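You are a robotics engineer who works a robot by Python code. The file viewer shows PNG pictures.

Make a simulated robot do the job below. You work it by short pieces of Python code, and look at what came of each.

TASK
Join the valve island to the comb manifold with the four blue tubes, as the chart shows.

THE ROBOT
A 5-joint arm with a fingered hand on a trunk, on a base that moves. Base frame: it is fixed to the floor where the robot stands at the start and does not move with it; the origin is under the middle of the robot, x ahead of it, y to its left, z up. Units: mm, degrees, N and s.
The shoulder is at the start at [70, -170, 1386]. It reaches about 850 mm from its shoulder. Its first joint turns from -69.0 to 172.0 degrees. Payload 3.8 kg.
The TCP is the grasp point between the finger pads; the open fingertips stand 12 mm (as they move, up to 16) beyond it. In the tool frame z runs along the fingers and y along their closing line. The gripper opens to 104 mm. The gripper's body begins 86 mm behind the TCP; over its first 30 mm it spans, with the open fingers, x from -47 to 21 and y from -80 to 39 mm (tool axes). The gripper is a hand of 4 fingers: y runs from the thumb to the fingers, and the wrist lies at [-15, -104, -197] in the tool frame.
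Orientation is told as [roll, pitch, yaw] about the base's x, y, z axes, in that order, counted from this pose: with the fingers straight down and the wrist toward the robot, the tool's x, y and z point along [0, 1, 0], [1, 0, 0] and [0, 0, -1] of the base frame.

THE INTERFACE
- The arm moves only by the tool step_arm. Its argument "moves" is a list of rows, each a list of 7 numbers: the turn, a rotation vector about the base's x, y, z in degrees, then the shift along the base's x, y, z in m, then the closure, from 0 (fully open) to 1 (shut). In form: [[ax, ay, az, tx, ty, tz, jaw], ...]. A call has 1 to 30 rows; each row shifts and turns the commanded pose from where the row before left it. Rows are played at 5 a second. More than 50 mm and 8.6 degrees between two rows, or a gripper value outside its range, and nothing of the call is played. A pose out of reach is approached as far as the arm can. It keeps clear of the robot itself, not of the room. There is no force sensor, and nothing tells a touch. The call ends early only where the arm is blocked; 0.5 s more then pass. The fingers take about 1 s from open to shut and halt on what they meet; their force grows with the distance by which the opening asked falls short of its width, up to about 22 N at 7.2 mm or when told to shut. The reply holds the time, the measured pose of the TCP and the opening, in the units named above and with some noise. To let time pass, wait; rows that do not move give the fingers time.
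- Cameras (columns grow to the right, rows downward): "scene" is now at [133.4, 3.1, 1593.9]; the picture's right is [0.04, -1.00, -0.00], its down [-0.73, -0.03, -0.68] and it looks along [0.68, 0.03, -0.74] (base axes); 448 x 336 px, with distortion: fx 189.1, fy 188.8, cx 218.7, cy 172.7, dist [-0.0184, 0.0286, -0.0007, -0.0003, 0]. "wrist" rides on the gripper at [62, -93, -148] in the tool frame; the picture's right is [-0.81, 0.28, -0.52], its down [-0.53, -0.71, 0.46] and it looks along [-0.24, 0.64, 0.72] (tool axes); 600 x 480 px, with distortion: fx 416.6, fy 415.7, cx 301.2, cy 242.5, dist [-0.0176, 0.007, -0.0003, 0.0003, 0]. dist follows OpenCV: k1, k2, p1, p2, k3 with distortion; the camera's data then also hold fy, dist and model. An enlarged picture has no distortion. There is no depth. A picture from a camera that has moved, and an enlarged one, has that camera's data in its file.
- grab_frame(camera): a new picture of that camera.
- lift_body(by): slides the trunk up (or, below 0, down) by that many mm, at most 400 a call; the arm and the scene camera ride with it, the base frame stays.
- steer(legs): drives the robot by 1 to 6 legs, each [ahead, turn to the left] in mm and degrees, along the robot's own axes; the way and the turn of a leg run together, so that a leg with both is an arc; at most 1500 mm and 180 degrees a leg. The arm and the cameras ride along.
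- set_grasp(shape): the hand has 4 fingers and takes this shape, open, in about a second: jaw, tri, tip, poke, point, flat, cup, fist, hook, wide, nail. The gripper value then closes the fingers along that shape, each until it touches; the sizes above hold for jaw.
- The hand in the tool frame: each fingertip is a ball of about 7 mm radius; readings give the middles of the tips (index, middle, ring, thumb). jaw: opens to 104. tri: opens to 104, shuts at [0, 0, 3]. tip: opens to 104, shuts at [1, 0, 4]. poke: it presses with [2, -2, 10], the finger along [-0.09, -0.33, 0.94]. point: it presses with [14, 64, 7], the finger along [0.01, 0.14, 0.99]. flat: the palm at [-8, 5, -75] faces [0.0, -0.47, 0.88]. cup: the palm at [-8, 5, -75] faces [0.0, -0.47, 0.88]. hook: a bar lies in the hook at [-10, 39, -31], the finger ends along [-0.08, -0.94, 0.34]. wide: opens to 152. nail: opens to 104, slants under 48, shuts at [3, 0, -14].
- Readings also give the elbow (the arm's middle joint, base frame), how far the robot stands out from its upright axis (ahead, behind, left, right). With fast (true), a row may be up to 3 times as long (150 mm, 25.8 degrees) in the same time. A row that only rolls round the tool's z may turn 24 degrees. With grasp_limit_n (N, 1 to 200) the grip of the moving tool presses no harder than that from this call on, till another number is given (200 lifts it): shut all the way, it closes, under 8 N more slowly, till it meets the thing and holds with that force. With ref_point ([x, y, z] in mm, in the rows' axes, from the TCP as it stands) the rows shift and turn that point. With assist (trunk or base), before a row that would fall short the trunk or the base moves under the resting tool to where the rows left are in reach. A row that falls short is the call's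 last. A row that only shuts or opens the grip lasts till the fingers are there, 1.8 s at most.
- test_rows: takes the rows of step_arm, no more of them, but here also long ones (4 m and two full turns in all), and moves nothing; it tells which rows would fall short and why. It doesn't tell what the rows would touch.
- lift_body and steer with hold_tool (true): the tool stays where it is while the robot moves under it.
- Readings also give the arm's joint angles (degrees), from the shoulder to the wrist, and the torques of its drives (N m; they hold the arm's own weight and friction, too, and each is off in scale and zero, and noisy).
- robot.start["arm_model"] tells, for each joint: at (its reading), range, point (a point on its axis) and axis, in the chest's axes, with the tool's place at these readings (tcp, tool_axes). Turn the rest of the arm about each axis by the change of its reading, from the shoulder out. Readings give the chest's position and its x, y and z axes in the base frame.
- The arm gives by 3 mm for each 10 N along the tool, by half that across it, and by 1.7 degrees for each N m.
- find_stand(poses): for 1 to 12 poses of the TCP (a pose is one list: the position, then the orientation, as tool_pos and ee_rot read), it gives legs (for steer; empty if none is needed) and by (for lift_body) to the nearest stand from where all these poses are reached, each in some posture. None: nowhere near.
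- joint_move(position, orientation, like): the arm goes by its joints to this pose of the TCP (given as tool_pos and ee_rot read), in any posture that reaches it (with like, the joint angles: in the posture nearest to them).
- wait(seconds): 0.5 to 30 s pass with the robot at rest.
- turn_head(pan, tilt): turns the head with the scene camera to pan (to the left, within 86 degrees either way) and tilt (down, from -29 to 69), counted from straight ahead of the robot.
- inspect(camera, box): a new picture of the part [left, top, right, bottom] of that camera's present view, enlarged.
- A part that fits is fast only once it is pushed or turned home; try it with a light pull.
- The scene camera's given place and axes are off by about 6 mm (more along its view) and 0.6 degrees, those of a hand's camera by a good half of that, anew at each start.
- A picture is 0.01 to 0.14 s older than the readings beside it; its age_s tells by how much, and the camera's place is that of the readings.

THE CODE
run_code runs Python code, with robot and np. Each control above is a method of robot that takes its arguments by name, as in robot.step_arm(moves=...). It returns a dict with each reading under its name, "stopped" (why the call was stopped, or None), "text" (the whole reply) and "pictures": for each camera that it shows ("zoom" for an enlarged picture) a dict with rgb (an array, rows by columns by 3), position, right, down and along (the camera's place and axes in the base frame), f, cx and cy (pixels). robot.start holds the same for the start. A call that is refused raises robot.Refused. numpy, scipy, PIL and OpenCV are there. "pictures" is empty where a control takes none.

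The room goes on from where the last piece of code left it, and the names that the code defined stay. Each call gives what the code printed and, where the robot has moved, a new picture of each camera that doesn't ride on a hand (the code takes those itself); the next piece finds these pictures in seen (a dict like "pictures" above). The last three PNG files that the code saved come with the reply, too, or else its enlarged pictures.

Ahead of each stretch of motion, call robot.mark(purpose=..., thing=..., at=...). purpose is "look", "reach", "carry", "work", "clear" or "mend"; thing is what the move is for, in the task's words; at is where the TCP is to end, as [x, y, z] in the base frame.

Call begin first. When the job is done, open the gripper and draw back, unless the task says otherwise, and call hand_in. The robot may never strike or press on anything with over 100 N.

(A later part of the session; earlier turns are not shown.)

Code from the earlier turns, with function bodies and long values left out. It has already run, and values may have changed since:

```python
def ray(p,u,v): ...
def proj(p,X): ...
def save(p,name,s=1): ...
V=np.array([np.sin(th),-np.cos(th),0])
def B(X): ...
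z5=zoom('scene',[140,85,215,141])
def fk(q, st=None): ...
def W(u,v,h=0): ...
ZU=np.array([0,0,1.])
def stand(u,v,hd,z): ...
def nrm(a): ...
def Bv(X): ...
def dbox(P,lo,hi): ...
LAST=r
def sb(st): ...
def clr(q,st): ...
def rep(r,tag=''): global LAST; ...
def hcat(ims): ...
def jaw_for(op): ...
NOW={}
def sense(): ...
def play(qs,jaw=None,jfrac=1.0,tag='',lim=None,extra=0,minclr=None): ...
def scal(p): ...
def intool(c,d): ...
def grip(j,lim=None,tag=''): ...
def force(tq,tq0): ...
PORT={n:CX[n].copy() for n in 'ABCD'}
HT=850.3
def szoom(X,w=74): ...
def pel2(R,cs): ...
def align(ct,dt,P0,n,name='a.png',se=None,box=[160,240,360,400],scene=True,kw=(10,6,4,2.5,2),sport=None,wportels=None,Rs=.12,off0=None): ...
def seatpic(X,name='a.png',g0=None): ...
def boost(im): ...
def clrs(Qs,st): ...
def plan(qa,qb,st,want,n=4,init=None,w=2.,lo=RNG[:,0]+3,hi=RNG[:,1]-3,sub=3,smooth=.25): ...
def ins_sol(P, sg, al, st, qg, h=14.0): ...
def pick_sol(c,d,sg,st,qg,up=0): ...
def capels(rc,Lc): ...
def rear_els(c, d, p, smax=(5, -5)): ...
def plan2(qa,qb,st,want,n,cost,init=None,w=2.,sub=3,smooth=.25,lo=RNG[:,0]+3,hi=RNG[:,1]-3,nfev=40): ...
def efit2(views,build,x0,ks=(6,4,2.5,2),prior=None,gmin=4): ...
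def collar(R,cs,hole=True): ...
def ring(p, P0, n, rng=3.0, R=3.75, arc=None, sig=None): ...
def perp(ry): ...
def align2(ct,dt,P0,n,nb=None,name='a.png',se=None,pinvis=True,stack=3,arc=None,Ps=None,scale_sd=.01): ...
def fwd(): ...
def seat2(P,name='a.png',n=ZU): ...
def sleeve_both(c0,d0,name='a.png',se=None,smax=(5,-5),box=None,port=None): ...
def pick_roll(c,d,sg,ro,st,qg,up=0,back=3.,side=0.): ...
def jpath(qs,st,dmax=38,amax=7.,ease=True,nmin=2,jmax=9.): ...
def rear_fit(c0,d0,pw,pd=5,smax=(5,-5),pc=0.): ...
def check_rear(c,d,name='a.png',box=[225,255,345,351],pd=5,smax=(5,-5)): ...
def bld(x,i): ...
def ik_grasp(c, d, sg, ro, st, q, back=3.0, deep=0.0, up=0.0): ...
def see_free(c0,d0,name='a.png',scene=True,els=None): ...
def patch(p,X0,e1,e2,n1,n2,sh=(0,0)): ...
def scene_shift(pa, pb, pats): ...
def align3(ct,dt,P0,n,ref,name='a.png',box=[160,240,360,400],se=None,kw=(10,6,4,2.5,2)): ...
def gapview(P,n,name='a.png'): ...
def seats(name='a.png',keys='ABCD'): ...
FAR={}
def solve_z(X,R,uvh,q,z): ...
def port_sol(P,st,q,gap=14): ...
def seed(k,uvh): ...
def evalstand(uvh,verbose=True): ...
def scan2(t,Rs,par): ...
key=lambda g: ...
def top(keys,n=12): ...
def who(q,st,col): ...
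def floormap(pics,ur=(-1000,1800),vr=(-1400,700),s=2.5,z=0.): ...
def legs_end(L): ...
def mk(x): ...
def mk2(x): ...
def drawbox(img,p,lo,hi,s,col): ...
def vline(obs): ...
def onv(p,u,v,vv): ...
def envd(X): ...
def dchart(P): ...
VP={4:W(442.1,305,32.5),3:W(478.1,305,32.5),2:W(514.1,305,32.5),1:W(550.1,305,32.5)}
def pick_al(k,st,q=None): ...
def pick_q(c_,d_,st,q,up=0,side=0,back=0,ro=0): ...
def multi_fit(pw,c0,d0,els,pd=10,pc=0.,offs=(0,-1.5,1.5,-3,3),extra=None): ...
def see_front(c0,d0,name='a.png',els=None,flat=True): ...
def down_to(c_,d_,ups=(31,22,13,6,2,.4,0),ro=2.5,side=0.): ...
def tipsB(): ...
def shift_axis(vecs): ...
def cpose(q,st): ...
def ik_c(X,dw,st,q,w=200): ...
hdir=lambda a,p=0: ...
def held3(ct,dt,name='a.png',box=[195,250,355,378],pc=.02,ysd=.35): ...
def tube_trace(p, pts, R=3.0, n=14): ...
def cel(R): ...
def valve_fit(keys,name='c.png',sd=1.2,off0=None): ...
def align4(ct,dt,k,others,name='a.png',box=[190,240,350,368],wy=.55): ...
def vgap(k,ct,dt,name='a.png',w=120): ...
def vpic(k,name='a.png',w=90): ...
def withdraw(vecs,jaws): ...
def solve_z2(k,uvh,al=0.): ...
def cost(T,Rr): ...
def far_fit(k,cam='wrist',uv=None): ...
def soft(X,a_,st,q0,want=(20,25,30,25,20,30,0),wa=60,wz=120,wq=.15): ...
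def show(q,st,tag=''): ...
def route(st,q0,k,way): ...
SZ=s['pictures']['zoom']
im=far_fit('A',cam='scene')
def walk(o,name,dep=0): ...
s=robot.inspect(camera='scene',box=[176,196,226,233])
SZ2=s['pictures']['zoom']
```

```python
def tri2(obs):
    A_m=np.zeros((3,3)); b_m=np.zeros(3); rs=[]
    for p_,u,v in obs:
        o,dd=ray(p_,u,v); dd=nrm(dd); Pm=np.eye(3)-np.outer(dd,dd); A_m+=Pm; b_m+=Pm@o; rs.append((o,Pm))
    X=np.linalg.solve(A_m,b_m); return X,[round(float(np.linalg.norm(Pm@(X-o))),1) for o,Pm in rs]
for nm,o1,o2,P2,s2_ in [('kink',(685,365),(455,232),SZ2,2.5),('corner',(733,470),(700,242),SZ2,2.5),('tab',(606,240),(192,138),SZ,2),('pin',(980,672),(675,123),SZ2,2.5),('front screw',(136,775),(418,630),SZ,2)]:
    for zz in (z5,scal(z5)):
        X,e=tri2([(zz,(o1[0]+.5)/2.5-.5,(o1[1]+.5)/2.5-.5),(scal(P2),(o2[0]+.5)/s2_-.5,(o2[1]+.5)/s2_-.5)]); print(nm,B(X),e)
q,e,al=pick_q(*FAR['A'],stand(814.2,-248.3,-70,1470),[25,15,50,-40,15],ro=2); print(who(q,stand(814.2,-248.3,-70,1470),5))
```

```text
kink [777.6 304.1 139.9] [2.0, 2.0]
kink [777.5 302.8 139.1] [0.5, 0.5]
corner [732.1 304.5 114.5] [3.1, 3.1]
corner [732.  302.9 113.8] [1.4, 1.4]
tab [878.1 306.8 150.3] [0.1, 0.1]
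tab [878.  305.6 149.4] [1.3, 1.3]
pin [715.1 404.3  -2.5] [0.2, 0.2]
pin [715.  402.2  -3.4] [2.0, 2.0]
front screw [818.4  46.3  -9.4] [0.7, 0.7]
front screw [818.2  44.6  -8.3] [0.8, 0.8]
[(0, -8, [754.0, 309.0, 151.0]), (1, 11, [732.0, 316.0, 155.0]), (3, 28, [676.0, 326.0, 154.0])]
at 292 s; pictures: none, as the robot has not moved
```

```python
def drack(P):
    u,v,h=P[...,0],P[...,1],P[...,2]
    poly=np.array([[730,-10],[730,115],[777,142],[860,142],[862,152],[885,152],[885,-10.]])
    X=np.stack([u,h],-1); d2=np.full(u.shape,1e9); 
    for a_,b_ in zip(poly[:-1],poly[1:]):
        ab=b_-a_; s_=np.clip(((X-a_)@ab)/(ab@ab),0,1); d2=np.minimum(d2,np.linalg.norm(X-a_-s_[...,None]*ab,axis=-1))
    ins=(u>730)&(u<885)&(h<np.interp(u,poly[1:-1,0],poly[1:-1,1])); d2=np.where(ins,0,d2)
    return np.hypot(d2,np.maximum(np.maximum(v-307,70-v),0))
_envd0=envd
def envd(X):
    E=_envd0(X); P=Bv(X)
    E[...,5]=np.minimum.reduce([drack(P),dbox(P,[765,50,0],[835,345,45]),dbox(P,[890,395,0],[1350,615,270])]); return E
cA,dA=FAR['A']; cA=(cA+W(685,403.7,-2.7))/2; dA=hdir(1.8); FAR['A']=(cA,dA)
for hd in (-64,-68,-72,-76,-80):
    for z in (1470,1500):
        for ro in (0,-3,-5):
            s2=stand(814.2,-248.3,hd,z); q,e,al=pick_q(cA,dA,s2,[25,15,50,-40,15],ro=ro); print(hd,z,ro,q.round(0),'%.2f al %.1f'%(e,al),clr(q,s2).round(0),who(q,s2,5)[0])
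```

```text
-64 1470 0 [ 15.  21.  55. -40.  26.] 0.00 al -4.6 [ 13. 179. 107.  74. 361.  -3. 125.] (0, -3, [761.0, 313.0, 150.0])
-64 1470 -3 [ 18.  20.  53. -43.  24.] 0.00 al -6.4 [ 11. 177. 112.  78. 364.   2. 125.] (0, 2, [765.0, 321.0, 153.0])
-64 1470 -5 [ 19.  20.  52. -45.  23.] 0.00 al -7.4 [ 10. 175. 115.  79. 366.   6. 125.] (0, 6, [768.0, 327.0, 154.0])
-64 1500 0 [ 19.  19.  43. -31.  26.] 0.00 al -3.5 [ 13. 179. 112.  72. 359.  -0. 124.] (0, 0, [758.0, 313.0, 152.0])
-64 1500 -3 [ 21.  19.  41. -34.  24.] 0.00 al -5.2 [ 11. 177. 117.  76. 362.   4. 124.] (0, 4, [762.0, 321.0, 154.0])
-64 1500 -5 [ 23.  19.  39. -35.  22.] 0.00 al -6.2 [ 10. 175. 121.  78. 364.   8. 123.] (0, 8, [765.0, 327.0, 156.0])
-68 1470 0 [ 19.  17.  52. -38.  22.] 0.00 al -3.2 [ 13. 179. 108.  72. 359.   0. 123.] (0, 0, [757.0, 313.0, 152.0])
-68 1470 -3 [ 21.  17.  50. -41.  20.] 0.00 al -4.7 [ 11. 177. 111.  75. 361.   5. 123.] (0, 5, [761.0, 321.0, 155.0])
-68 1470 -5 [ 23.  17.  48. -43.  19.] 0.00 al -5.5 [ 10. 175. 114.  78. 363.   9. 123.] (0, 9, [763.0, 327.0, 156.0])
-68 1500 0 [ 23.  16.  39. -29.  21.] 0.00 al -2.3 [ 13. 179. 113.  70. 357.   2. 123.] (0, 2, [755.0, 313.0, 153.0])
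-68 1500 -3 [ 26.  16.  36. -31.  20.] 0.00 al -3.7 [ 11. 177. 117.  74. 360.   7. 122.] (0, 7, [758.0, 321.0, 156.0])
-68 1500 -5 [ 28.  16.  34. -33.  18.] 0.00 al -4.5 [ 10. 175. 120.  76. 361.  11. 122.] (0, 11, [760.0, 327.0, 158.0])
-72 1470 0 [ 22.  14.  49. -36.  18.] 0.00 al -1.9 [ 13. 179. 108.  69. 357.   3. 122.] (0, 3, [754.0, 313.0, 153.0])
-72 1470 -3 [ 25.  13.  46. -39.  17.] 0.00 al -3.0 [ 12. 177. 111.  72. 359.   8. 122.] (0, 8, [757.0, 321.0, 157.0])
-72 1470 -5 [ 26.  13.  44. -41.  16.] 0.00 al -3.7 [ 11. 175. 113.  74. 360.  12. 121.] (0, 12, [758.0, 327.0, 159.0])
-72 1500 0 [ 27.  13.  34. -26.  17.] 0.00 al -1.2 [ 13. 179. 113.  68. 356.   5. 122.] (0, 5, [752.0, 313.0, 154.0])
-72 1500 -3 [ 30.  13.  30. -28.  16.] 0.00 al -2.2 [ 12. 177. 117.  71. 358.  10. 121.] (0, 10, [754.0, 321.0, 158.0])
-72 1500 -5 [ 33.  13.  26. -29.  15.] 0.00 al -2.8 [ 11. 175. 120.  73. 359.  14. 120.] (0, 14, [756.0, 327.0, 160.0])
-76 1470 0 [ 26.  10.  44. -34.  14.] 0.00 al -0.7 [ 13. 179. 108.  67. 355.   6. 121.] (0, 6, [750.0, 313.0, 155.0])
-76 1470 -3 [ 28.  10.  41. -37.  13.] 0.00 al -1.5 [ 12. 177. 110.  70. 357.  11. 120.] (0, 11, [752.0, 321.0, 158.0])
-76 1470 -5 [ 30.  10.  39. -38.  12.] 0.00 al -2.0 [ 11. 175. 111.  71. 358.  15. 120.] (0, 15, [754.0, 327.0, 161.0])
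-76 1500 0 [ 32.  10.  25. -22.  13.] 0.00 al -0.1 [ 13. 179. 112.  66. 354.   7. 121.] (0, 7, [749.0, 313.0, 155.0])
-76 1500 -3 [ 37.   9.  18. -22.  12.] 0.00 al -0.8 [ 12. 178. 118.  68. 356.  12. 120.] (0, 12, [751.0, 321.0, 159.0])
-76 1500 -5 [ 41.   9.  11. -21.  11.] 1.87 al -1.1 [ 12. 177. 122.  70. 356.  17. 120.] (0, 17, [751.0, 325.0, 163.0])
-80 1470 0 [ 30.   7.  39. -32.  11.] 0.00 al 0.5 [ 13. 179. 108.  65. 352.   9. 120.] (0, 9, [747.0, 313.0, 156.0])
-80 1470 -3 [ 32.   7.  35. -34.  10.] 0.00 al -0.1 [ 12. 178. 109.  67. 354.  14. 119.] (0, 14, [749.0, 321.0, 160.0])
-80 1470 -5 [ 35.   7.  32. -35.   9.] 0.00 al -0.4 [ 11. 175. 110.  68. 355.  18. 118.] (0, 18, [749.0, 327.0, 162.0])
-80 1500 0 [ 40.   6.  11. -14.  10.] 2.62 al 1.0 [ 15. 181. 112.  65. 352.  10. 121.] (0, 10, [746.0, 310.0, 158.0])
-80 1500 -3 [ 41.   6.  11. -18.   9.] 6.27 al 0.6 [ 16. 182. 114.  67. 353.  16. 122.] (0, 16, [747.0, 315.0, 164.0])
-80 1500 -5 [ 42.   6.  11. -20.   9.] 9.00 al 0.3 [ 17. 183. 116.  68. 354.  19. 122.] (0, 19, [748.0, 318.0, 167.0])
at 292 s; pictures: none, as the robot has not moved
```

```python
print(LAST['stands out'],LAST['trunk travel left (down, up)'])
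st=NOW['st']
qh,e,al=pick_q(cA,dA,st,[10,24,59,-38,31],up=95,ro=0); show(qh,st,'hover'); print(e,al)
for hd in (-65,-70,-75,-80):
    s2=stand(814.2,-248.3,hd,1471); q,e,al=pick_q(cA,dA,s2,qh,up=95,ro=0); show(q,s2,'%d al %.1f'%(hd,al))
Kp=plan2(NOW['q'],qh,st,[30,35,40,50,30,45,30],4,lambda T,Rr:np.r_[np.diff(T,axis=0).ravel()*.15,np.diff(T,2,axis=0).ravel()*.2])
qs=jpath(list(Kp),st,dmax=36,amax=7)
for q in qs: show(q,st,'   ')
```

```text
[448.0, 272.0, 309.0, 584.0] [-922.0, 18.0]
hover q [  8.  28.  81. -63.  31.] X [685. 402.  92.] head -3 pitch -11 clr [107. 179. 110. 107. 386.  64. 170.] z [-0.2 -0.  -1. ] span 518
1.9999999438383973e-06 -11.094324221265994
-65 al -8.1 q [ 12.  23.  79. -61.  25.] X [685. 402.  92.] head -3 pitch -9 clr [107. 179. 111. 106. 383.  65. 169.] z [-0.1 -0.  -1. ] span 518
-70 al -5.4 q [ 16.  18.  76. -60.  20.] X [686. 402.  92.] head -3 pitch -6 clr [108. 179. 113. 104. 381.  67. 169.] z [-0.1 -0.  -1. ] span 518
-75 al -2.9 q [ 20.  13.  73. -58.  15.] X [686. 402.  92.] head -3 pitch -3 clr [108. 179. 115. 102. 378.  68. 168.] z [-0.1 -0.  -1. ] span 518
-80 al -0.6 q [ 23.   8.  69. -56.  11.] X [686. 402.  92.] head -3 pitch -1 clr [108. 179. 114. 100. 376.  69. 167.] z [-0. -0. -1.] span 518
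    q [  -3.   41.   90. -111.  115.] X [504. 288. 135.] head 88 pitch -1 clr [156. 257.  35.  65. 217. 173.  66.] z [-0.2 -0.  -1. ] span 354
    q [  -3.   41.   91. -109.  111.] X [514. 295. 136.] head 83 pitch -3 clr [155. 255.  44.  61. 225. 172.  68.] z [-0.1 -0.  -1. ] span 362
    q [  -2.   41.   92. -107.  105.] X [527. 303. 136.] head 76 pitch -4 clr [155. 255.  55.  58. 234. 165.  72.] z [-0.1 -0.  -1. ] span 372
    q [  -2.   40.   92. -104.   99.] X [539. 312. 136.] head 70 pitch -6 clr [154. 255.  67.  56. 243. 156.  78.] z [-0.1 -0.1 -1. ] span 382
    q [  -1.   40.   93. -102.   93.] X [552. 320. 136.] head 63 pitch -7 clr [153. 257.  80.  55. 253. 147.  84.] z [-0.1 -0.1 -1. ] span 392
    q [ -0.  39.  93. -99.  87.] X [564. 328. 136.] head 57 pitch -7 clr [152. 259.  86.  55. 264. 138.  90.] z [-0.1 -0.1 -1. ] span 403
    q [  1.  39.  93. -96.  81.] X [577. 336. 135.] head 50 pitch -8 clr [151. 249.  88.  53. 276. 129.  98.] z [-0.1 -0.1 -1. ] span 414
    q [  1.  38.  93. -93.  75.] X [590. 344. 134.] head 43 pitch -8 clr [149. 239.  90.  51. 287. 120. 107.] z [-0.1 -0.1 -1. ] span 425
    q [  2.  37.  92. -89.  69.] X [603. 352. 130.] head 37 pitch -9 clr [145. 229.  92.  50. 299. 111. 116.] z [-0.1 -0.1 -1. ] span 437
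    q [  3.  36.  91. -85.  63.] X [617. 361. 127.] head 30 pitch -9 clr [141. 218.  94.  51. 313. 102. 127.] z [-0.1 -0.1 -1. ] span 449
    q [  4.  34.  90. -81.  56.] X [630. 369. 121.] head 23 pitch -9 clr [136. 209.  96.  56. 327.  93. 138.] z [-0.1 -0.1 -1. ] span 462
    q [  5.  33.  88. -77.  50.] X [644. 377. 114.] head 17 pitch -9 clr [129. 201.  99.  65. 341.  84. 151.] z [-0.1 -0.1 -1. ] span 475
    q [  6.  31.  86. -73.  44.] X [657. 385. 108.] head 10 pitch -10 clr [122. 194. 102.  79. 356.  76. 164.] z [-0.2 -0.1 -1. ] span 488
    q [  7.  30.  84. -68.  37.] X [671. 394. 100.] head 4 pitch -11 clr [115. 186. 106.  93. 371.  69. 166.] z [-0.2 -0.  -1. ] span 503
    q [  8.  29.  82. -64.  33.] X [681. 399.  95.] head -1 pitch -11 clr [110. 181. 109. 102. 381.  65. 169.] z [-0.2 -0.  -1. ] span 513
    q [  8.  28.  81. -63.  31.] X [685. 402.  92.] head -3 pitch -11 clr [107. 179. 110. 107. 386.  64. 170.] z [-0.2 -0.  -1. ] span 518
at 292 s; pictures: none, as the robot has not moved
```

```python
robot.mark(purpose='reach',thing="free end of the blue tube from comb port A",at=(cA+ZU*6).tolist())
qh,e,al=pick_q(cA,dA,st,[10,24,59,-38,31],up=70,ro=0)
Kp=plan2(NOW['q'],qh,st,[30,35,40,50,30,40,30],4,lambda T,Rr:np.r_[np.diff(T,axis=0).ravel()*.15,np.diff(T,2,axis=0).ravel()*.2])
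qs=jpath(list(Kp),st,dmax=36,amax=7.5)
play(qs,jaw=jaw_for(25),minclr=[30,30,30,40,30,35,20])
save(NOW['w']['rgb'],'b.png',1.5)
c,d=see_front(cA,dA)
```

```text
rows 15 clear [ 82.3 179.2  35.4  49.8 217.1  52.6  66.2]
 t=295.1 stop None tcpB [684.5 403.6  71.7] open 25.8 q [  8.3  27.1  76.1 -57.3  31.4] st [ 814.1 -248.5  -60.  1471.3] fk-err [-0.6 -0.3  1.4] 0.18
   off target (B) [-0.6  0.2 -1.7]
wrist [684.7 405.1  -2.8] [1.0, 0.017, -0.012] 0.28 70
at 295 s; pictures: scene, b.png, a.png
```

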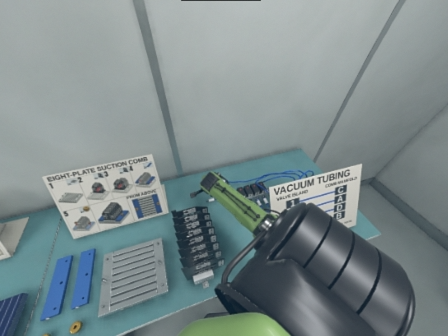

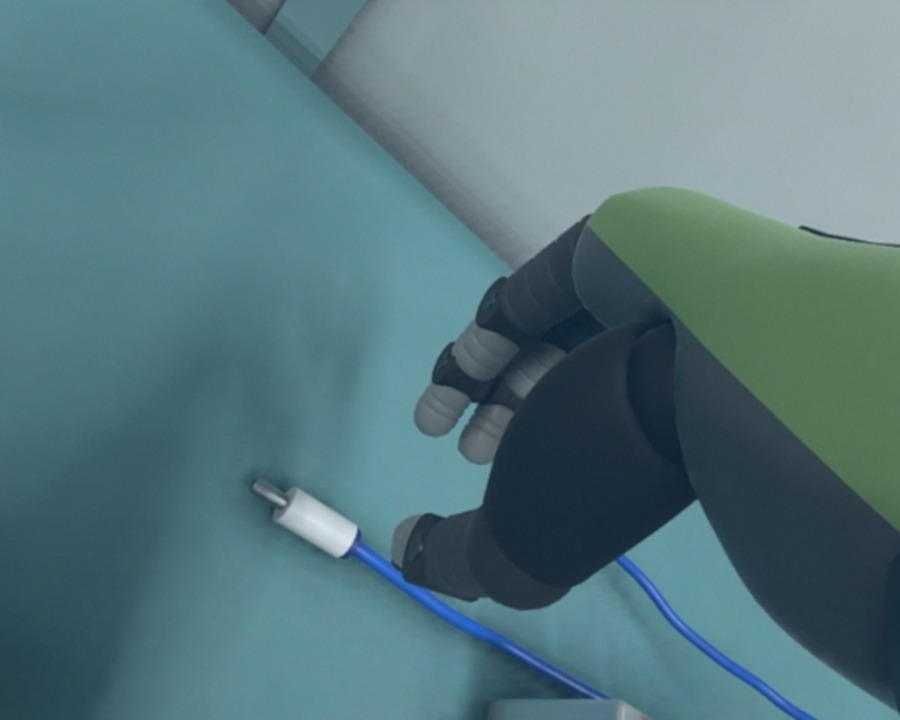

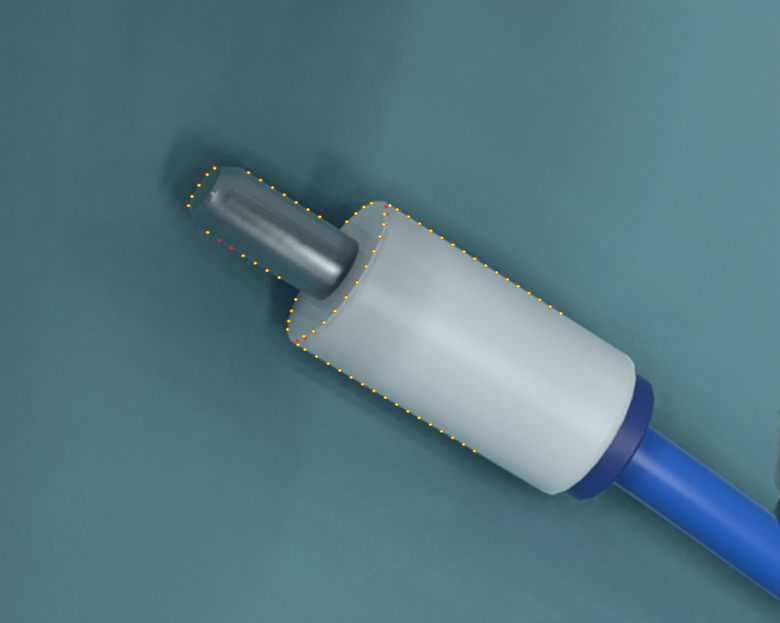

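```python
FAR['A']=(np.r_[c[:2],HT+7],nrm(d*[1,1,0]))
r=robot.steer(legs=[[0,-19.0]],hold_tool=True); rep(r); print(r['text'][:400]); sense(); show(NOW['q'],NOW['st'])
```

```text
t=296.5 stop None tcpB [683.3 403.1  72.4] open 25.8 q [ 10.   25.5  75.3 -57.1  28.9] st [ 813.8 -248.4  -61.6 1471.3] fk-err [ 1.  -1.1  1.9] 0.10
time: 296.5
tool_pos: [1166.3, 119.8, 932.4]
ee_rot: [-9.1, 0.2, -62.7]
opening: 25.8
shape: tri
fingertips: [[9.3, 18.8, 4.4], [-9.7, 20.1, 4.1], [-25.2, -6.2, -55.2], [0.0, -20.9, 3.1]]
joint angles: [10.0, 25.5, 0.0, 75.3, 0.0, -57.1, 28.9]
joint torques: [8.78, 8.47, 0.79, 3.89, 0.23, 0.41, 0.17]
elbow: [923.3, 406.2, 1170.7]
trunk travel left (down, up): [-922.0, 18.0]
robot x, y, heading: [961.8, 753.1, -32.6]
stands out: [564.0, 272.0, 309.0, 472.0]
chest position: [965.7, 753.2, 1471.3]
chest axes: [[0.8413, -0.5406, 0.0002], [0.5406, 0.8413, 0.0005], [-0.0004, -0.0003, 1.0]]
head pan, tilt: [-48.0, 48.1]
cut short: leg 1
time: 296.5
tool_pos: [1166.3, 119.8, 932.4]
ee_rot: [-9.1, 0.2, -62.7]
opening: 25.8
shape: tri
fingertips: [[9.3, 18.8, 4.4], [-9.7, 20.1, 4.1], [-25.2, -6.2, -55.2], [0.0, -20.9, 3.1]]
joint angles: [10.0, 25.5, 0.0, 75.3, 0.0, -57.1, 28.9]
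joint torques: [8.78, 8.47, 0.79, 3.89, 0.23, 0.41, 0.17]
elbow: [923.3, 406.2, 1170.7]
trunk travel left (down, up): [-922.0, 18.0]
robot x, y, heading: [9
 q [ 10.  25.  75. -57.  29.] X [684. 402.  67.] head -3 pitch -9 clr [ 82. 179. 107.  94. 376.  53. 154.] z [-0.2 -0.  -1. ] span 516
at 296 s; pictures: scene
```

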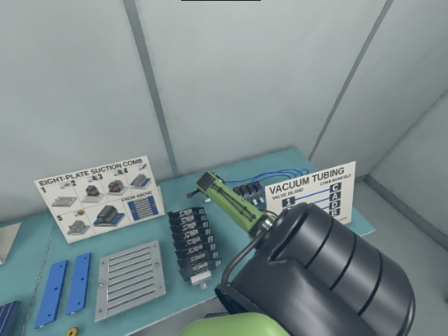

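```python
st=NOW['st']; s0_=sb(st); HD=-79
s2=stand(s0_[0],s0_[1],HD,s0_[3]); cA,dA=FAR['A']
qm,e,al=pick_q(W(632,388,-2.7),dA,s2,[23,8,69,-56,11],up=110,ro=-2); print(e,al)
for hd in np.linspace(s0_[2],HD,6): show(qm,stand(s0_[0],s0_[1],hd,s0_[3]),'%.0f'%hd)
Kp=plan2(NOW['q'],qm,st,[30,35,40,50,30,45,30],3,lambda T,Rr:np.r_[np.diff(T,axis=0).ravel()*.15,np.diff(T,2,axis=0).ravel()*.2])
qs=jpath(list(Kp),st,dmax=36,amax=7.5)
for q in qs: show(q,st,'   ')
print(who(qm,st,5))
```

```text
1.99999999621352e-06 -7.747593687517291
-62 q [ 20.  13.  76. -63.   8.] X [829. 411. 107.] head -21 pitch -8 clr [122. 167. 175. 243. 479.  23. 303.] z [-0.1  0.  -1. ] span 663
-65 q [ 20.  13.  76. -63.   8.] X [789. 411. 107.] head -18 pitch -8 clr [122. 168. 166. 207. 469.  62. 265.] z [-0.1 -0.  -1. ] span 623
-69 q [ 20.  13.  76. -63.   8.] X [749. 408. 107.] head -14 pitch -8 clr [122. 171. 152. 170. 452.  63. 230.] z [-0.1 -0.  -1. ] span 583
-72 q [ 20.  13.  76. -63.   8.] X [709. 403. 107.] head -11 pitch -8 clr [122. 176. 133. 136. 412.  68. 198.] z [-0.1 -0.  -1. ] span 543
-76 q [ 20.  13.  76. -63.   8.] X [670. 396. 107.] head -7 pitch -8 clr [122. 184. 113. 100. 373.  79. 171.] z [-0.1 -0.  -1. ] span 503
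-79 q [ 20.  13.  76. -63.   8.] X [631. 386. 107.] head -4 pitch -8 clr [122. 194.  90.  65. 335. 100. 146.] z [-0.1 -0.  -1. ] span 463
    q [ 11.  25.  76. -57.  28.] X [696. 403.  71.] head -3 pitch -9 clr [ 86. 178. 114. 105. 388.  55. 165.] z [-0.1 -0.  -1. ] span 528
    q [ 12.  23.  77. -58.  27.] X [719. 406.  79.] head -5 pitch -7 clr [ 94. 176. 125. 127. 411.  55. 188.] z [-0.1  0.  -1. ] span 551
    q [ 13.  21.  78. -60.  25.] X [748. 408.  88.] head -7 pitch -6 clr [103. 173. 140. 156. 441.  55. 217.] z [-0.1  0.  -1. ] span 580
    q [ 16.  18.  78. -61.  21.] X [777. 410.  96.] head -10 pitch -6 clr [112. 171. 153. 187. 455.  57. 247.] z [-0.1  0.  -1. ] span 610
    q [ 18.  16.  77. -62.  15.] X [806. 412. 105.] head -15 pitch -6 clr [120. 168. 164. 218. 467.  51. 278.] z [-0.1  0.  -1. ] span 640
    q [ 20.  14.  76. -63.  10.] X [824. 411. 107.] head -19 pitch -7 clr [122. 168. 173. 238. 476.  30. 297.] z [-0.1  0.  -1. ] span 658
    q [ 20.  13.  76. -63.   8.] X [829. 411. 107.] head -21 pitch -8 clr [122. 167. 175. 243. 479.  23. 303.] z [-0.1  0.  -1. ] span 663
[(8, 23, [853.0, 434.0, 186.0]), (17, 26, [854.0, 442.0, 189.0]), (5, 29, [840.0, 404.0, 213.0])]
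at 296 s; pictures: none, as the robot has not moved
```

```python
qm,e,al=pick_q(W(617,384,-2.7),hdir(6),s2,qm,up=112,ro=0)
for hd in np.linspace(s0_[2],HD,5): show(qm,stand(s0_[0],s0_[1],hd,s0_[3]),'%.0f'%hd)
Kp=plan2(NOW['q'],qm,st,[30,35,40,50,30,45,30],3,lambda T,Rr:np.r_[np.diff(T,axis=0).ravel()*.15,np.diff(T,2,axis=0).ravel()*.2])
qs=jpath(list(Kp),st,dmax=36,amax=7.5)
r=play(qs,minclr=[30,30,30,40,30,30,20])
if r and not r['stopped']:
    r=robot.steer(legs=[[0,HD-sb(NOW['st'])[2]]]); rep(r); sense(); show(NOW['q'],NOW['st'])
    save(NOW['w']['rgb'],'b.png',1.5)
```

```text
-62 q [ 18.  15.  78. -62.  15.] X [814. 412. 109.] head -16 pitch -6 clr [125. 168. 166. 227. 469.  43. 287.] z [-0.1  0.  -1. ] span 648
-66 q [ 18.  15.  78. -62.  15.] X [764. 410. 109.] head -11 pitch -6 clr [125. 170. 154. 182. 459.  61. 242.] z [-0.1  0.  -1. ] span 597
-70 q [ 18.  15.  78. -62.  15.] X [714. 404. 109.] head -7 pitch -6 clr [125. 177. 132. 138. 414.  67. 201.] z [-0.1  0.  -1. ] span 547
-75 q [ 18.  15.  78. -62.  15.] X [665. 395. 109.] head -3 pitch -6 clr [125. 186. 107.  96. 366.  81. 168.] z [-0.1 -0.  -1. ] span 497
-79 q [ 18.  15.  78. -62.  15.] X [616. 382. 109.] head 2 pitch -6 clr [125. 199.  79.  52. 318. 110. 130.] z [-0.1 -0.  -1. ] span 448
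rows 6 clear [ 85.5 168.3 114.7 106.  389.4  43.4 166. ]
 t=298.1 stop None tcpB [813.9 416.  113.8] open 25.8 q [ 18.4  15.1  77.8 -62.1  14.8] st [ 814.3 -248.2  -61.6 1471.3] fk-err [-0.2  0.8  1.9] 0.08
   off target (B) [ 0.9  1.5 -1. ]
 t=299.6 stop None tcpB [616.5 384.5 114.1] open 25.8 q [ 18.4  15.1  77.7 -62.   14.9] st [ 815.9 -247.6  -79.  1470.5] fk-err [ 1.1 -0.5  0.4] 0.15
 q [ 18.  15.  78. -62.  15.] X [618. 383. 108.] head 2 pitch -6 clr [123. 198.  80.  53. 319. 108. 132.] z [-0.1 -0.  -1. ] span 449
at 300 s; pictures: scene, b.png
```

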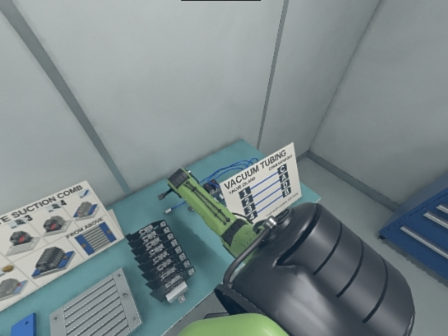

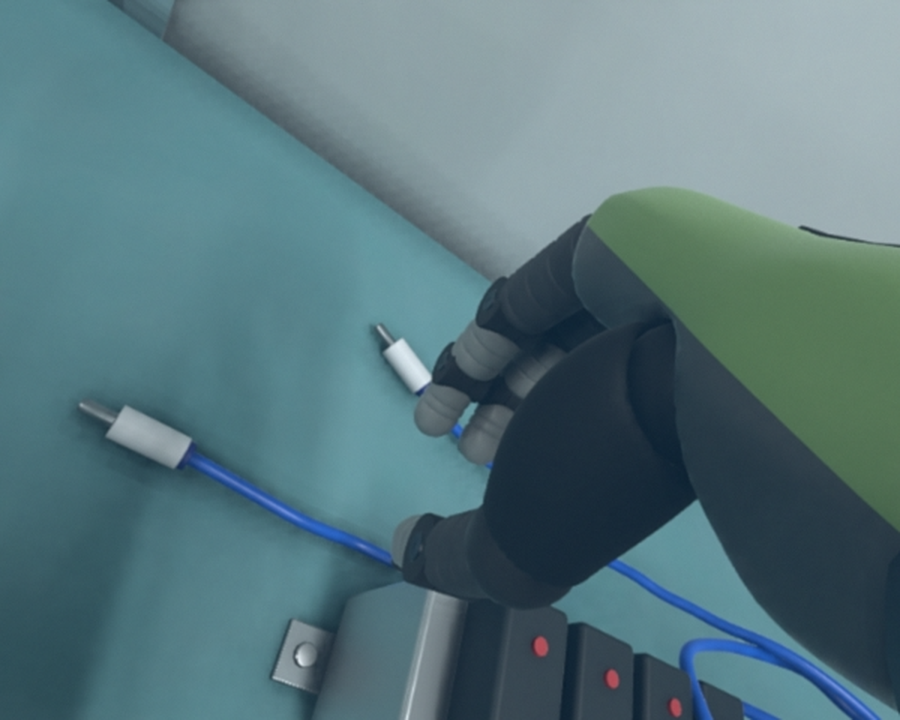

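```python
i1=far_fit('A'); i2=far_fit('C'); save(hcat([i1,i2]),'c.png')
st=NOW['st']; cA,dA=FAR['A']
qh,e,al=pick_q(cA,dA,st,[28,8,50,-45,11],up=36,ro=-3); show(qh,st,'al %.1f'%al)
qs=jpath([NOW['q'],qh],st,dmax=30,amax=6)
play(qs,minclr=[30,30,30,40,30,30,20])
c,d=see_front(cA,dA)
s=robot.grab_frame(camera='scene')['pictures']['scene']; g=szoom(W(745,320,170),60); save(g['rgb'],'b.png',2)
```

```text
A wrist [685.2 405.4  -2.7] heading 0.6 0.27 was [684.7 405.1  -2.7]
C wrist [587.  506.1  -2.7] heading 27.5 0.06 was [587.2 507.2  -2.7]
al -1.9 q [ 27.   8.  51. -45.   9.] X [685. 403.  33.] head -4 pitch -2 clr [ 48. 176. 111.  76. 364.  41. 136.] z [-0.  -0.1 -1. ] span 517
rows 6 clear [ 47.6 176.2  80.3  54.1 321.3  40.9 126.3]
 t=301.3 stop None tcpB [680.8 405.5  38.5] open 25.8 q [ 27.7   8.   50.8 -45.6   9.3] st [ 814.4 -247.4  -79.  1469.9] fk-err [ 0.9 -0.4  0.6] 0.07
   off target (B) [-1.3 -0.1 -0.9]
wrist [684.8 405.   -2.6] [1.0, 0.007, 0.008] 0.25 69
at 301 s; pictures: scene, c.png, a.png, b.png
```

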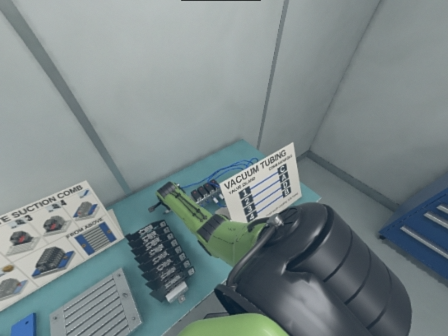

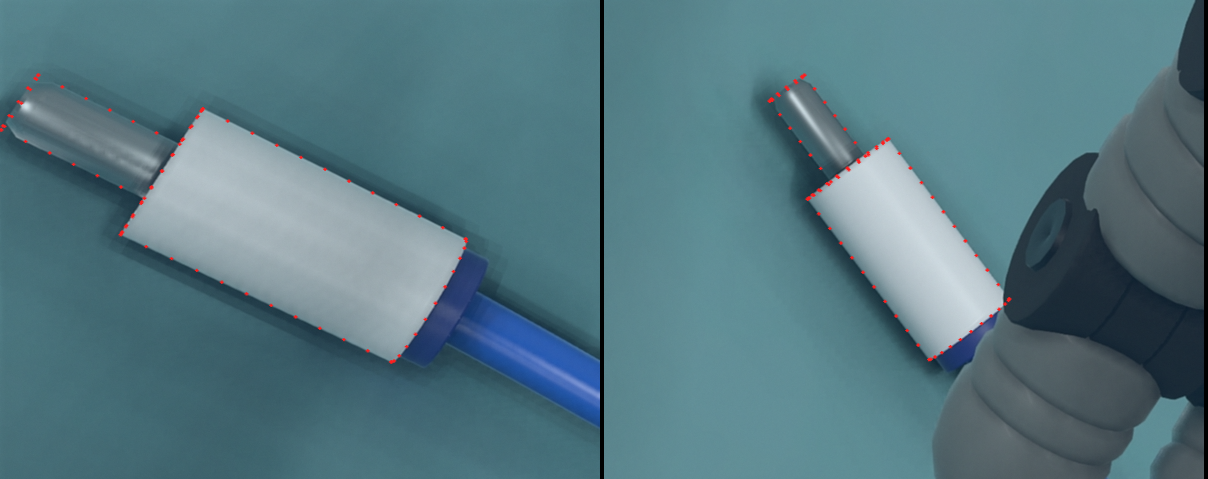

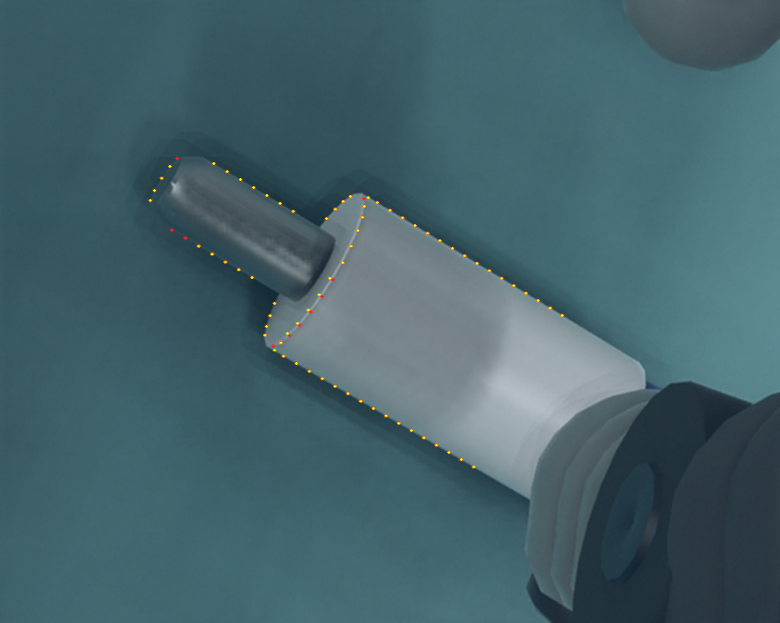

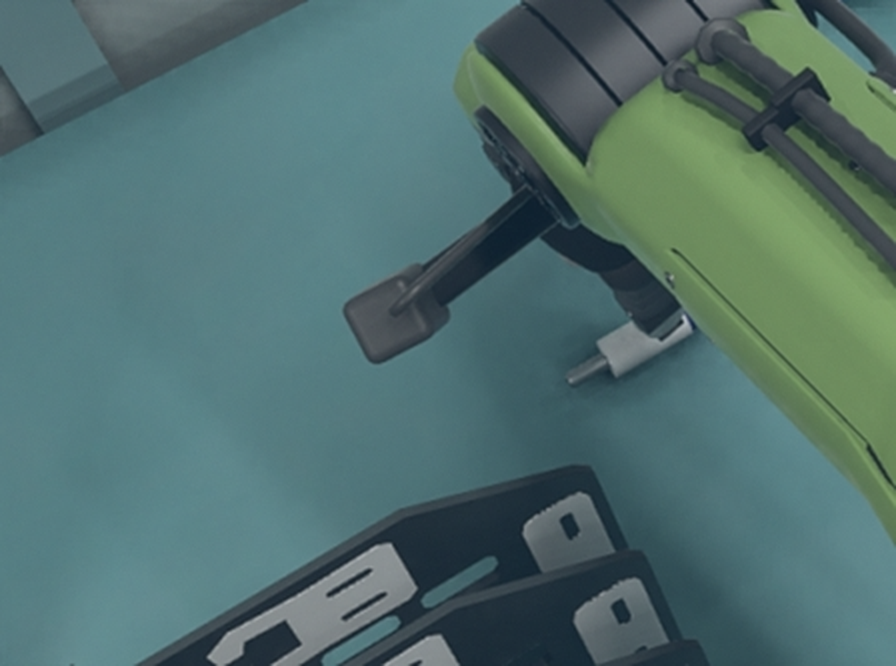

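```python
d=nrm(d*[1,1,0]); TQa=np.array(LAST['joint torques'])
qs=down_to(c,d,ups=(31,22,13,6,2,.3,-.3),ro=-2.5)
play(qs,minclr=[5,30,30,40,30,10,20])
print(np.round(tipsB(),1).tolist(), force(LAST['joint torques'],TQa))
a,b=held3(*intool(c,d))
g=szoom(W(735,320,130),60); save(g['rgb'],'b.png',2)
```

```text
al -1.3
rows 7 clear [ 11.6 176.9 107.8  68.  355.1  11.3 119.1]
 t=303.4 stop None tcpB [683.9 406.4   3.1] open 25.8 q [ 30.9   7.5  36.9 -33.4   9.2] st [ 814.3 -247.7  -79.  1469.9] fk-err [-1.3 -0.3 -0.2] 0.22
   off target (B) [ 0.8  0.7 -0.3]
[[692.3, 424.6, -2.3], [673.3, 425.8, -1.7], [683.3, 384.9, 0.5]] [-0.5  0.4  0.3]
sleeve in tool [1.6 0.1 5.6] with tips [ 1.9 -0.4  4.8] [1.0, -0.003, -0.031] score 0.22 delta 1.3 tips [[9.3, 18.8, 4.4], [-9.7, 20.1, 4.1], [0.0, -20.9, 3.1]] mid y -0.7 opening 25.8
at 303 s; pictures: scene, a.png, b.png
```

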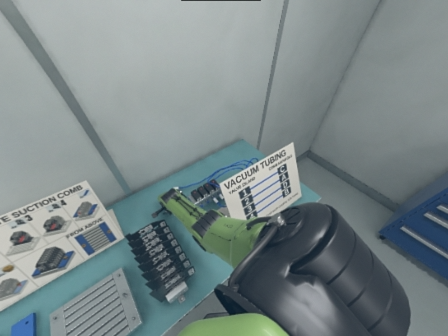

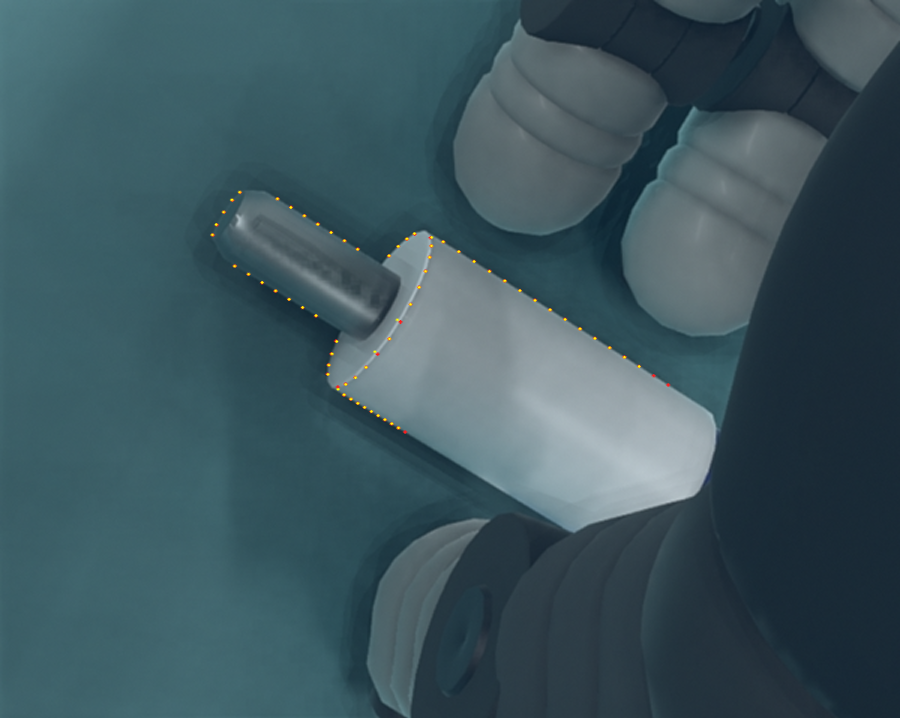

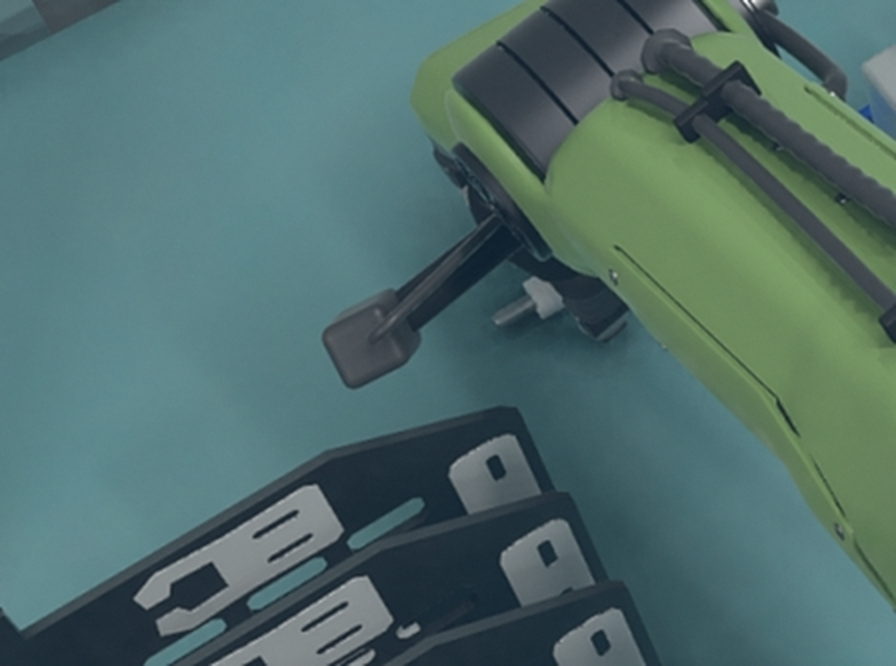

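```python
grip(1.0,12)
a,b=held3(np.array([1.9,-1.,5.]),np.array([1.,0,0]))
ct,dt=a,b
st=NOW['st']; s0_=sb(st)
cC,dC=FAR['C']
for hd in (-60,-63,-66,-69):
    for z in (1430,1470):
        s2=stand(s0_[0],s0_[1],hd,z); q,e,al=pick_q(cC,dC,s2,[38,30,25,-36,38],ro=0); 
        q2,e2,al2=port_sol(VP[2],s2,np.array([-5,40,80,-90,115.]),gap=-16); q1,e1,al1=port_sol(VP[1],s2,np.array([-5,40,80,-90,115.]),gap=-16)
        print(hd,z,'C',q.round(0),'%.2f al %.1f'%(e,al),clr(q,s2).round(0)[2],'| P2 al %.1f'%al2,clr(q2,s2).round(0)[2],'| P1 al %.1f'%al1,clr(q1,s2).round(0)[[2,5]])
```

```text
t=304.9 stop None tcpB [683.  404.6   2.2] open 8.7 q [ 30.7   7.5  37.2 -33.6   9.2] st [ 814.4 -247.8  -79.  1469.9] fk-err [-0.3 -0.5  0.2] 0.05
[[8.1, 10.3, 3.5], [-9.1, 10.3, 3.9], [-24.5, -5.9, -61.3], [0.5, -12.9, 2.6]]
sleeve in tool [ 2.3 -0.9  5.7] with tips [ 2.5 -1.1  5.2] [0.999, 0.008, -0.031] score 0.41 delta 1.7 tips [[8.1, 10.3, 3.5], [-9.1, 10.3, 3.9], [0.5, -12.9, 2.6]] mid y -1.3 opening 8.7
-60 1430 C [ 41.  31.  10. -24.  43.] 5.98 al 2.1 97.0 | P2 al -4.5 44.0 | P1 al -1.4 [62. 92.]
-60 1470 C [ 36.  30.  11. -17.  48.] 27.21 al 6.2 89.0 | P2 al -1.7 44.0 | P1 al 1.2 [ 66. 101.]
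-63 1430 C [ 42.  29.  10. -23.  42.] 8.38 al 4.2 90.0 | P2 al -1.3 38.0 | P1 al 1.8 [ 59. 103.]
-63 1470 C [ 38.  28.  11. -16.  47.] 30.01 al 7.9 83.0 | P2 al 1.3 38.0 | P1 al 4.1 [ 60. 109.]
-66 1430 C [ 44.  26.  10. -22.  41.] 11.30 al 6.2 83.0 | P2 al 1.8 32.0 | P1 al 4.9 [ 53. 112.]
-66 1470 C [ 39.  26.  11. -16.  45.] 33.28 al 9.5 77.0 | P2 al 4.2 33.0 | P1 al 7.0 [ 54. 118.]
-69 1430 C [ 45.  24.  10. -21.  40.] 14.71 al 8.0 75.0 | P2 al 4.9 27.0 | P1 al 7.9 [ 48. 120.]
-69 1470 C [ 40.  23.  11. -15.  43.] 37.00 al 10.9 72.0 | P2 al 7.0 28.0 | P1 al 9.8 [ 49. 126.]
at 305 s; pictures: scene, a.png
```

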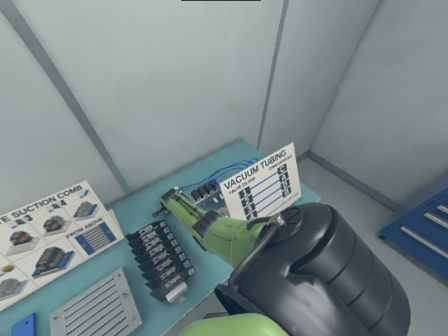

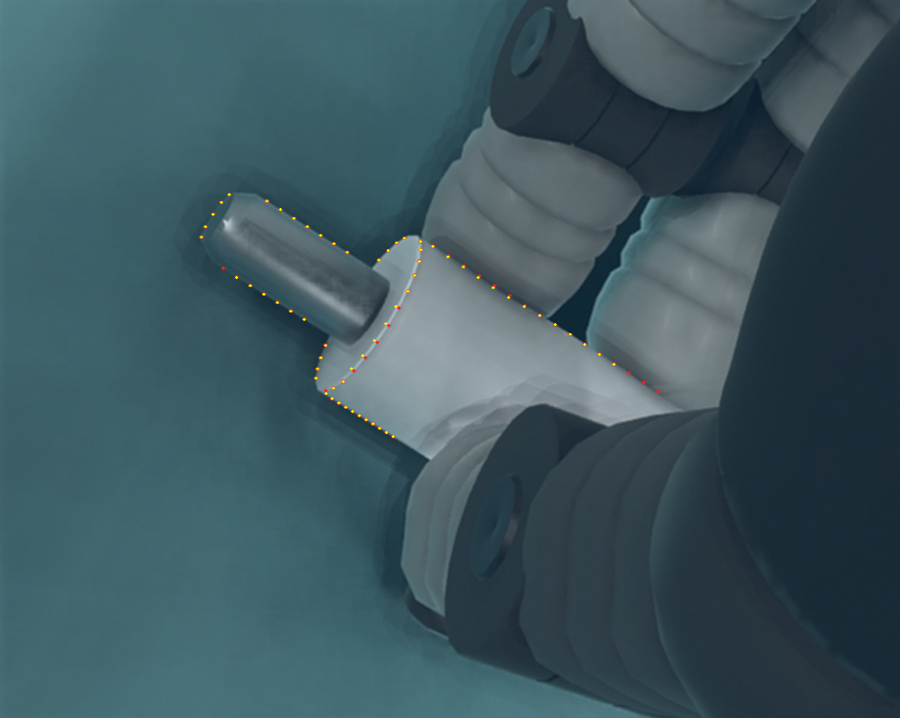

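```python
for hd in (-62,-64,-66,-68):
    for z in (1360,1380,1400):
        s2=stand(s0_[0],s0_[1],hd,z); q,e,al=pick_q(cC,dC,s2,[38,30,25,-36,38],ro=0); 
        q1,e1,al1=port_sol(VP[1],s2,np.array([-5,40,80,-90,115.]),gap=-16)
        print(hd,z,'C',q.round(0),'%.2f al %.1f'%(e,al),clr(q,s2).round(0)[2],'| P1',q1.round(0),'al %.1f'%al1,clr(q1,s2).round(0)[[2,5]])
def spanof(q,st,k): t,R,P=fk(q,st); return np.linalg.norm(t+R@(ct-14*dt)-PORT[k]-ZU*28)
s2=stand(s0_[0],s0_[1],-65,s0_[3])
for X,a_ in [((540,390,150),45),((510,380,160),55),((490,370,170),60),((510,350,150),65),((490,400,170),50)]:
    q,e=ik_c(W(*X),hdir(a_),st,np.array([15,25,75,-80,60.])); show(q,st,'%.1f'%e); show(q,s2,'     span %.0f'%spanof(q,s2,'A'))
```

```text
-62 1360 C [ 32.  32.  43. -53.  42.] 0.00 al -3.7 58.0 | P1 [   1.   37.   94. -113.  111.] al -3.2 [49. 86.]
-62 1380 C [ 34.  31.  37. -47.  42.] 0.00 al -2.2 64.0 | P1 [   1.   36.   91. -109.  112.] al -2.1 [52. 90.]
-62 1400 C [ 37.  31.  27. -39.  42.] 0.00 al -0.4 75.0 | P1 [   1.   35.   88. -106.  112.] al -1.0 [55. 94.]
-64 1360 C [ 34.  30.  42. -51.  41.] 0.00 al -1.9 57.0 | P1 [   3.   36.   94. -112.  109.] al -0.8 [47. 94.]
-64 1380 C [ 35.  30.  35. -45.  41.] 0.00 al -0.5 63.0 | P1 [   3.   34.   91. -109.  110.] al 0.2 [50. 98.]
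-64 1400 C [ 39.  29.  25. -37.  41.] 0.00 al 1.2 73.0 | P1 [   3.   33.   88. -105.  110.] al 1.2 [ 53. 101.]
-66 1360 C [ 35.  29.  41. -50.  40.] 0.00 al -0.2 56.0 | P1 [   5.   34.   94. -112.  107.] al 1.5 [ 45. 102.]
-66 1380 C [ 37.  28.  34. -44.  40.] 0.00 al 1.1 62.0 | P1 [   5.   33.   91. -108.  107.] al 2.4 [ 48. 104.]
-66 1400 C [ 41.  27.  22. -34.  40.] 0.00 al 2.8 72.0 | P1 [   5.   32.   87. -104.  108.] al 3.4 [ 52. 107.]
-68 1360 C [ 37.  27.  40. -48.  39.] 0.00 al 1.4 55.0 | P1 [   7.   32.   93. -111.  105.] al 3.8 [ 43. 108.]
-68 1380 C [ 39.  26.  32. -42.  39.] 0.00 al 2.7 60.0 | P1 [   7.   31.   90. -107.  105.] al 4.6 [ 47. 111.]
-68 1400 C [ 44.  25.  17. -31.  38.] 0.00 al 4.5 73.0 | P1 [   7.   30.   87. -104.  106.] al 5.5 [ 49. 113.]
0.0 q [ 29.  22.  69. -83.  46.] X [540. 390. 150.] head 45 pitch 0 clr [159. 189.  72.  67. 250. 193.  73.] z [ 0.1 -0.2 -1. ] span 382
     span 442 q [ 29.  22.  69. -83.  46.] X [702. 437. 150.] head 31 pitch 0 clr [159. 136. 128. 144. 404.  95. 201.] z [ 0.1 -0.2 -1. ] span 546
0.0 q [ 29.  25.  70. -87.  55.] X [510. 380. 160.] head 55 pitch 0 clr [169. 204.  70.  73. 228. 218.  70.] z [ 0.1 -0.1 -1. ] span 356
     span 414 q [ 29.  25.  70. -87.  55.] X [671. 435. 160.] head 41 pitch 0 clr [169. 143. 118. 124. 377. 125. 190.] z [ 0.1 -0.2 -1. ] span 518
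0.0 q [ 27.  27.  74. -90.  60.] X [490. 370. 170.] head 60 pitch 0 clr [180. 216.  72.  83. 217. 233.  74.] z [ 0.1 -0.1 -1. ] span 339
     span 395 q [ 27.  27.  74. -90.  60.] X [649. 430. 170.] head 46 pitch 0 clr [180. 151. 111. 115. 361. 144. 173.] z [ 0.1 -0.1 -1. ] span 498
0.0 q [ 24.  26.  75. -93.  66.] X [510. 350. 150.] head 65 pitch 0 clr [159. 225.  66.  61. 218. 208.  58.] z [ 0.2 -0.1 -1. ] span 353
     span 400 q [ 24.  26.  75. -93.  66.] X [664. 406. 150.] head 51 pitch 0 clr [159. 175. 115.  95. 357. 111. 170.] z [ 0.1 -0.2 -1. ] span 506
0.0 q [ 31.  27.  67. -82.  49.] X [490. 400. 170.] head 50 pitch 0 clr [181. 184.  73.  90. 225. 235.  83.] z [ 0.1 -0.1 -1. ] span 342
     span 409 q [ 31.  27.  67. -82.  49.] X [656. 459. 170.] head 36 pitch 0 clr [181. 119. 115. 141. 380. 137. 192.] z [ 0.1 -0.1 -1. ] span 510
at 305 s; pictures: none, as the robot has not moved
```

```python
robot.mark(purpose='carry',thing="blue tube from comb port A to valve port 2",at=(VP[2]-V*38.5).tolist())
st=NOW['st']
qa=shift_axis([ZU*.9,ZU*2.2,ZU*5.5])
K=[qa[-1]]
for X,a_ in [((680,405,25),2),((645,403,85),12),((580,392,135),33),((512,374,155),55)]:
    K.append(soft(W(*X),a_,st,K[-1],want=(20,25,30,25,20,10,0),wq=.05)); show(K[-1],st)
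qs=qa+list(jpath(K,st,dmax=26,amax=6))
r=play(qs,lim=16,minclr=[8,30,30,35,30,10,20])
print(LAST['fingertips'])
a,b=held3(ct,dt)
save(NOW['w']['rgb'],'b.png',1.5)
```

```text
q [ 29.   8.  47. -44.  10.] X [680. 405.  25.] head 2 pitch -0 clr [ 38. 175. 107.  71. 356.  38. 127.] z [-0.  -0.1 -1. ] span 514
 q [ 28.  12.  61. -63.  19.] X [645. 403.  85.] head 12 pitch -0 clr [ 96. 170.  94.  64. 333.  97. 129.] z [-0.  -0.1 -1. ] span 477
 q [ 28.  19.  69. -79.  37.] X [580. 392. 135.] head 33 pitch -0 clr [144. 182.  78.  57. 281. 156.  94.] z [ 0.1 -0.2 -1. ] span 417
 q [ 27.  25.  72. -87.  55.] X [512. 374. 155.] head 55 pitch -0 clr [164. 210.  67.  67. 225. 213.  65.] z [ 0.1 -0.1 -1. ] span 356
rows 16 clear [ 11.9 170.   67.5  52.  225.4  10.   65. ]
NOT PLAYED: clearance
[[8.1, 10.3, 3.5], [-9.1, 10.3, 3.9], [-24.5, -5.9, -61.3], [0.5, -12.9, 2.6]]
sleeve in tool [ 2.3 -0.9  5.7] with tips [ 2.5 -1.1  5.2] [0.999, 0.009, -0.031] score 0.41 delta 1.7 tips [[8.1, 10.3, 3.5], [-9.1, 10.3, 3.9], [0.5, -12.9, 2.6]] mid y -1.3 opening 8.7
at 305 s; pictures: a.png, b.png
```

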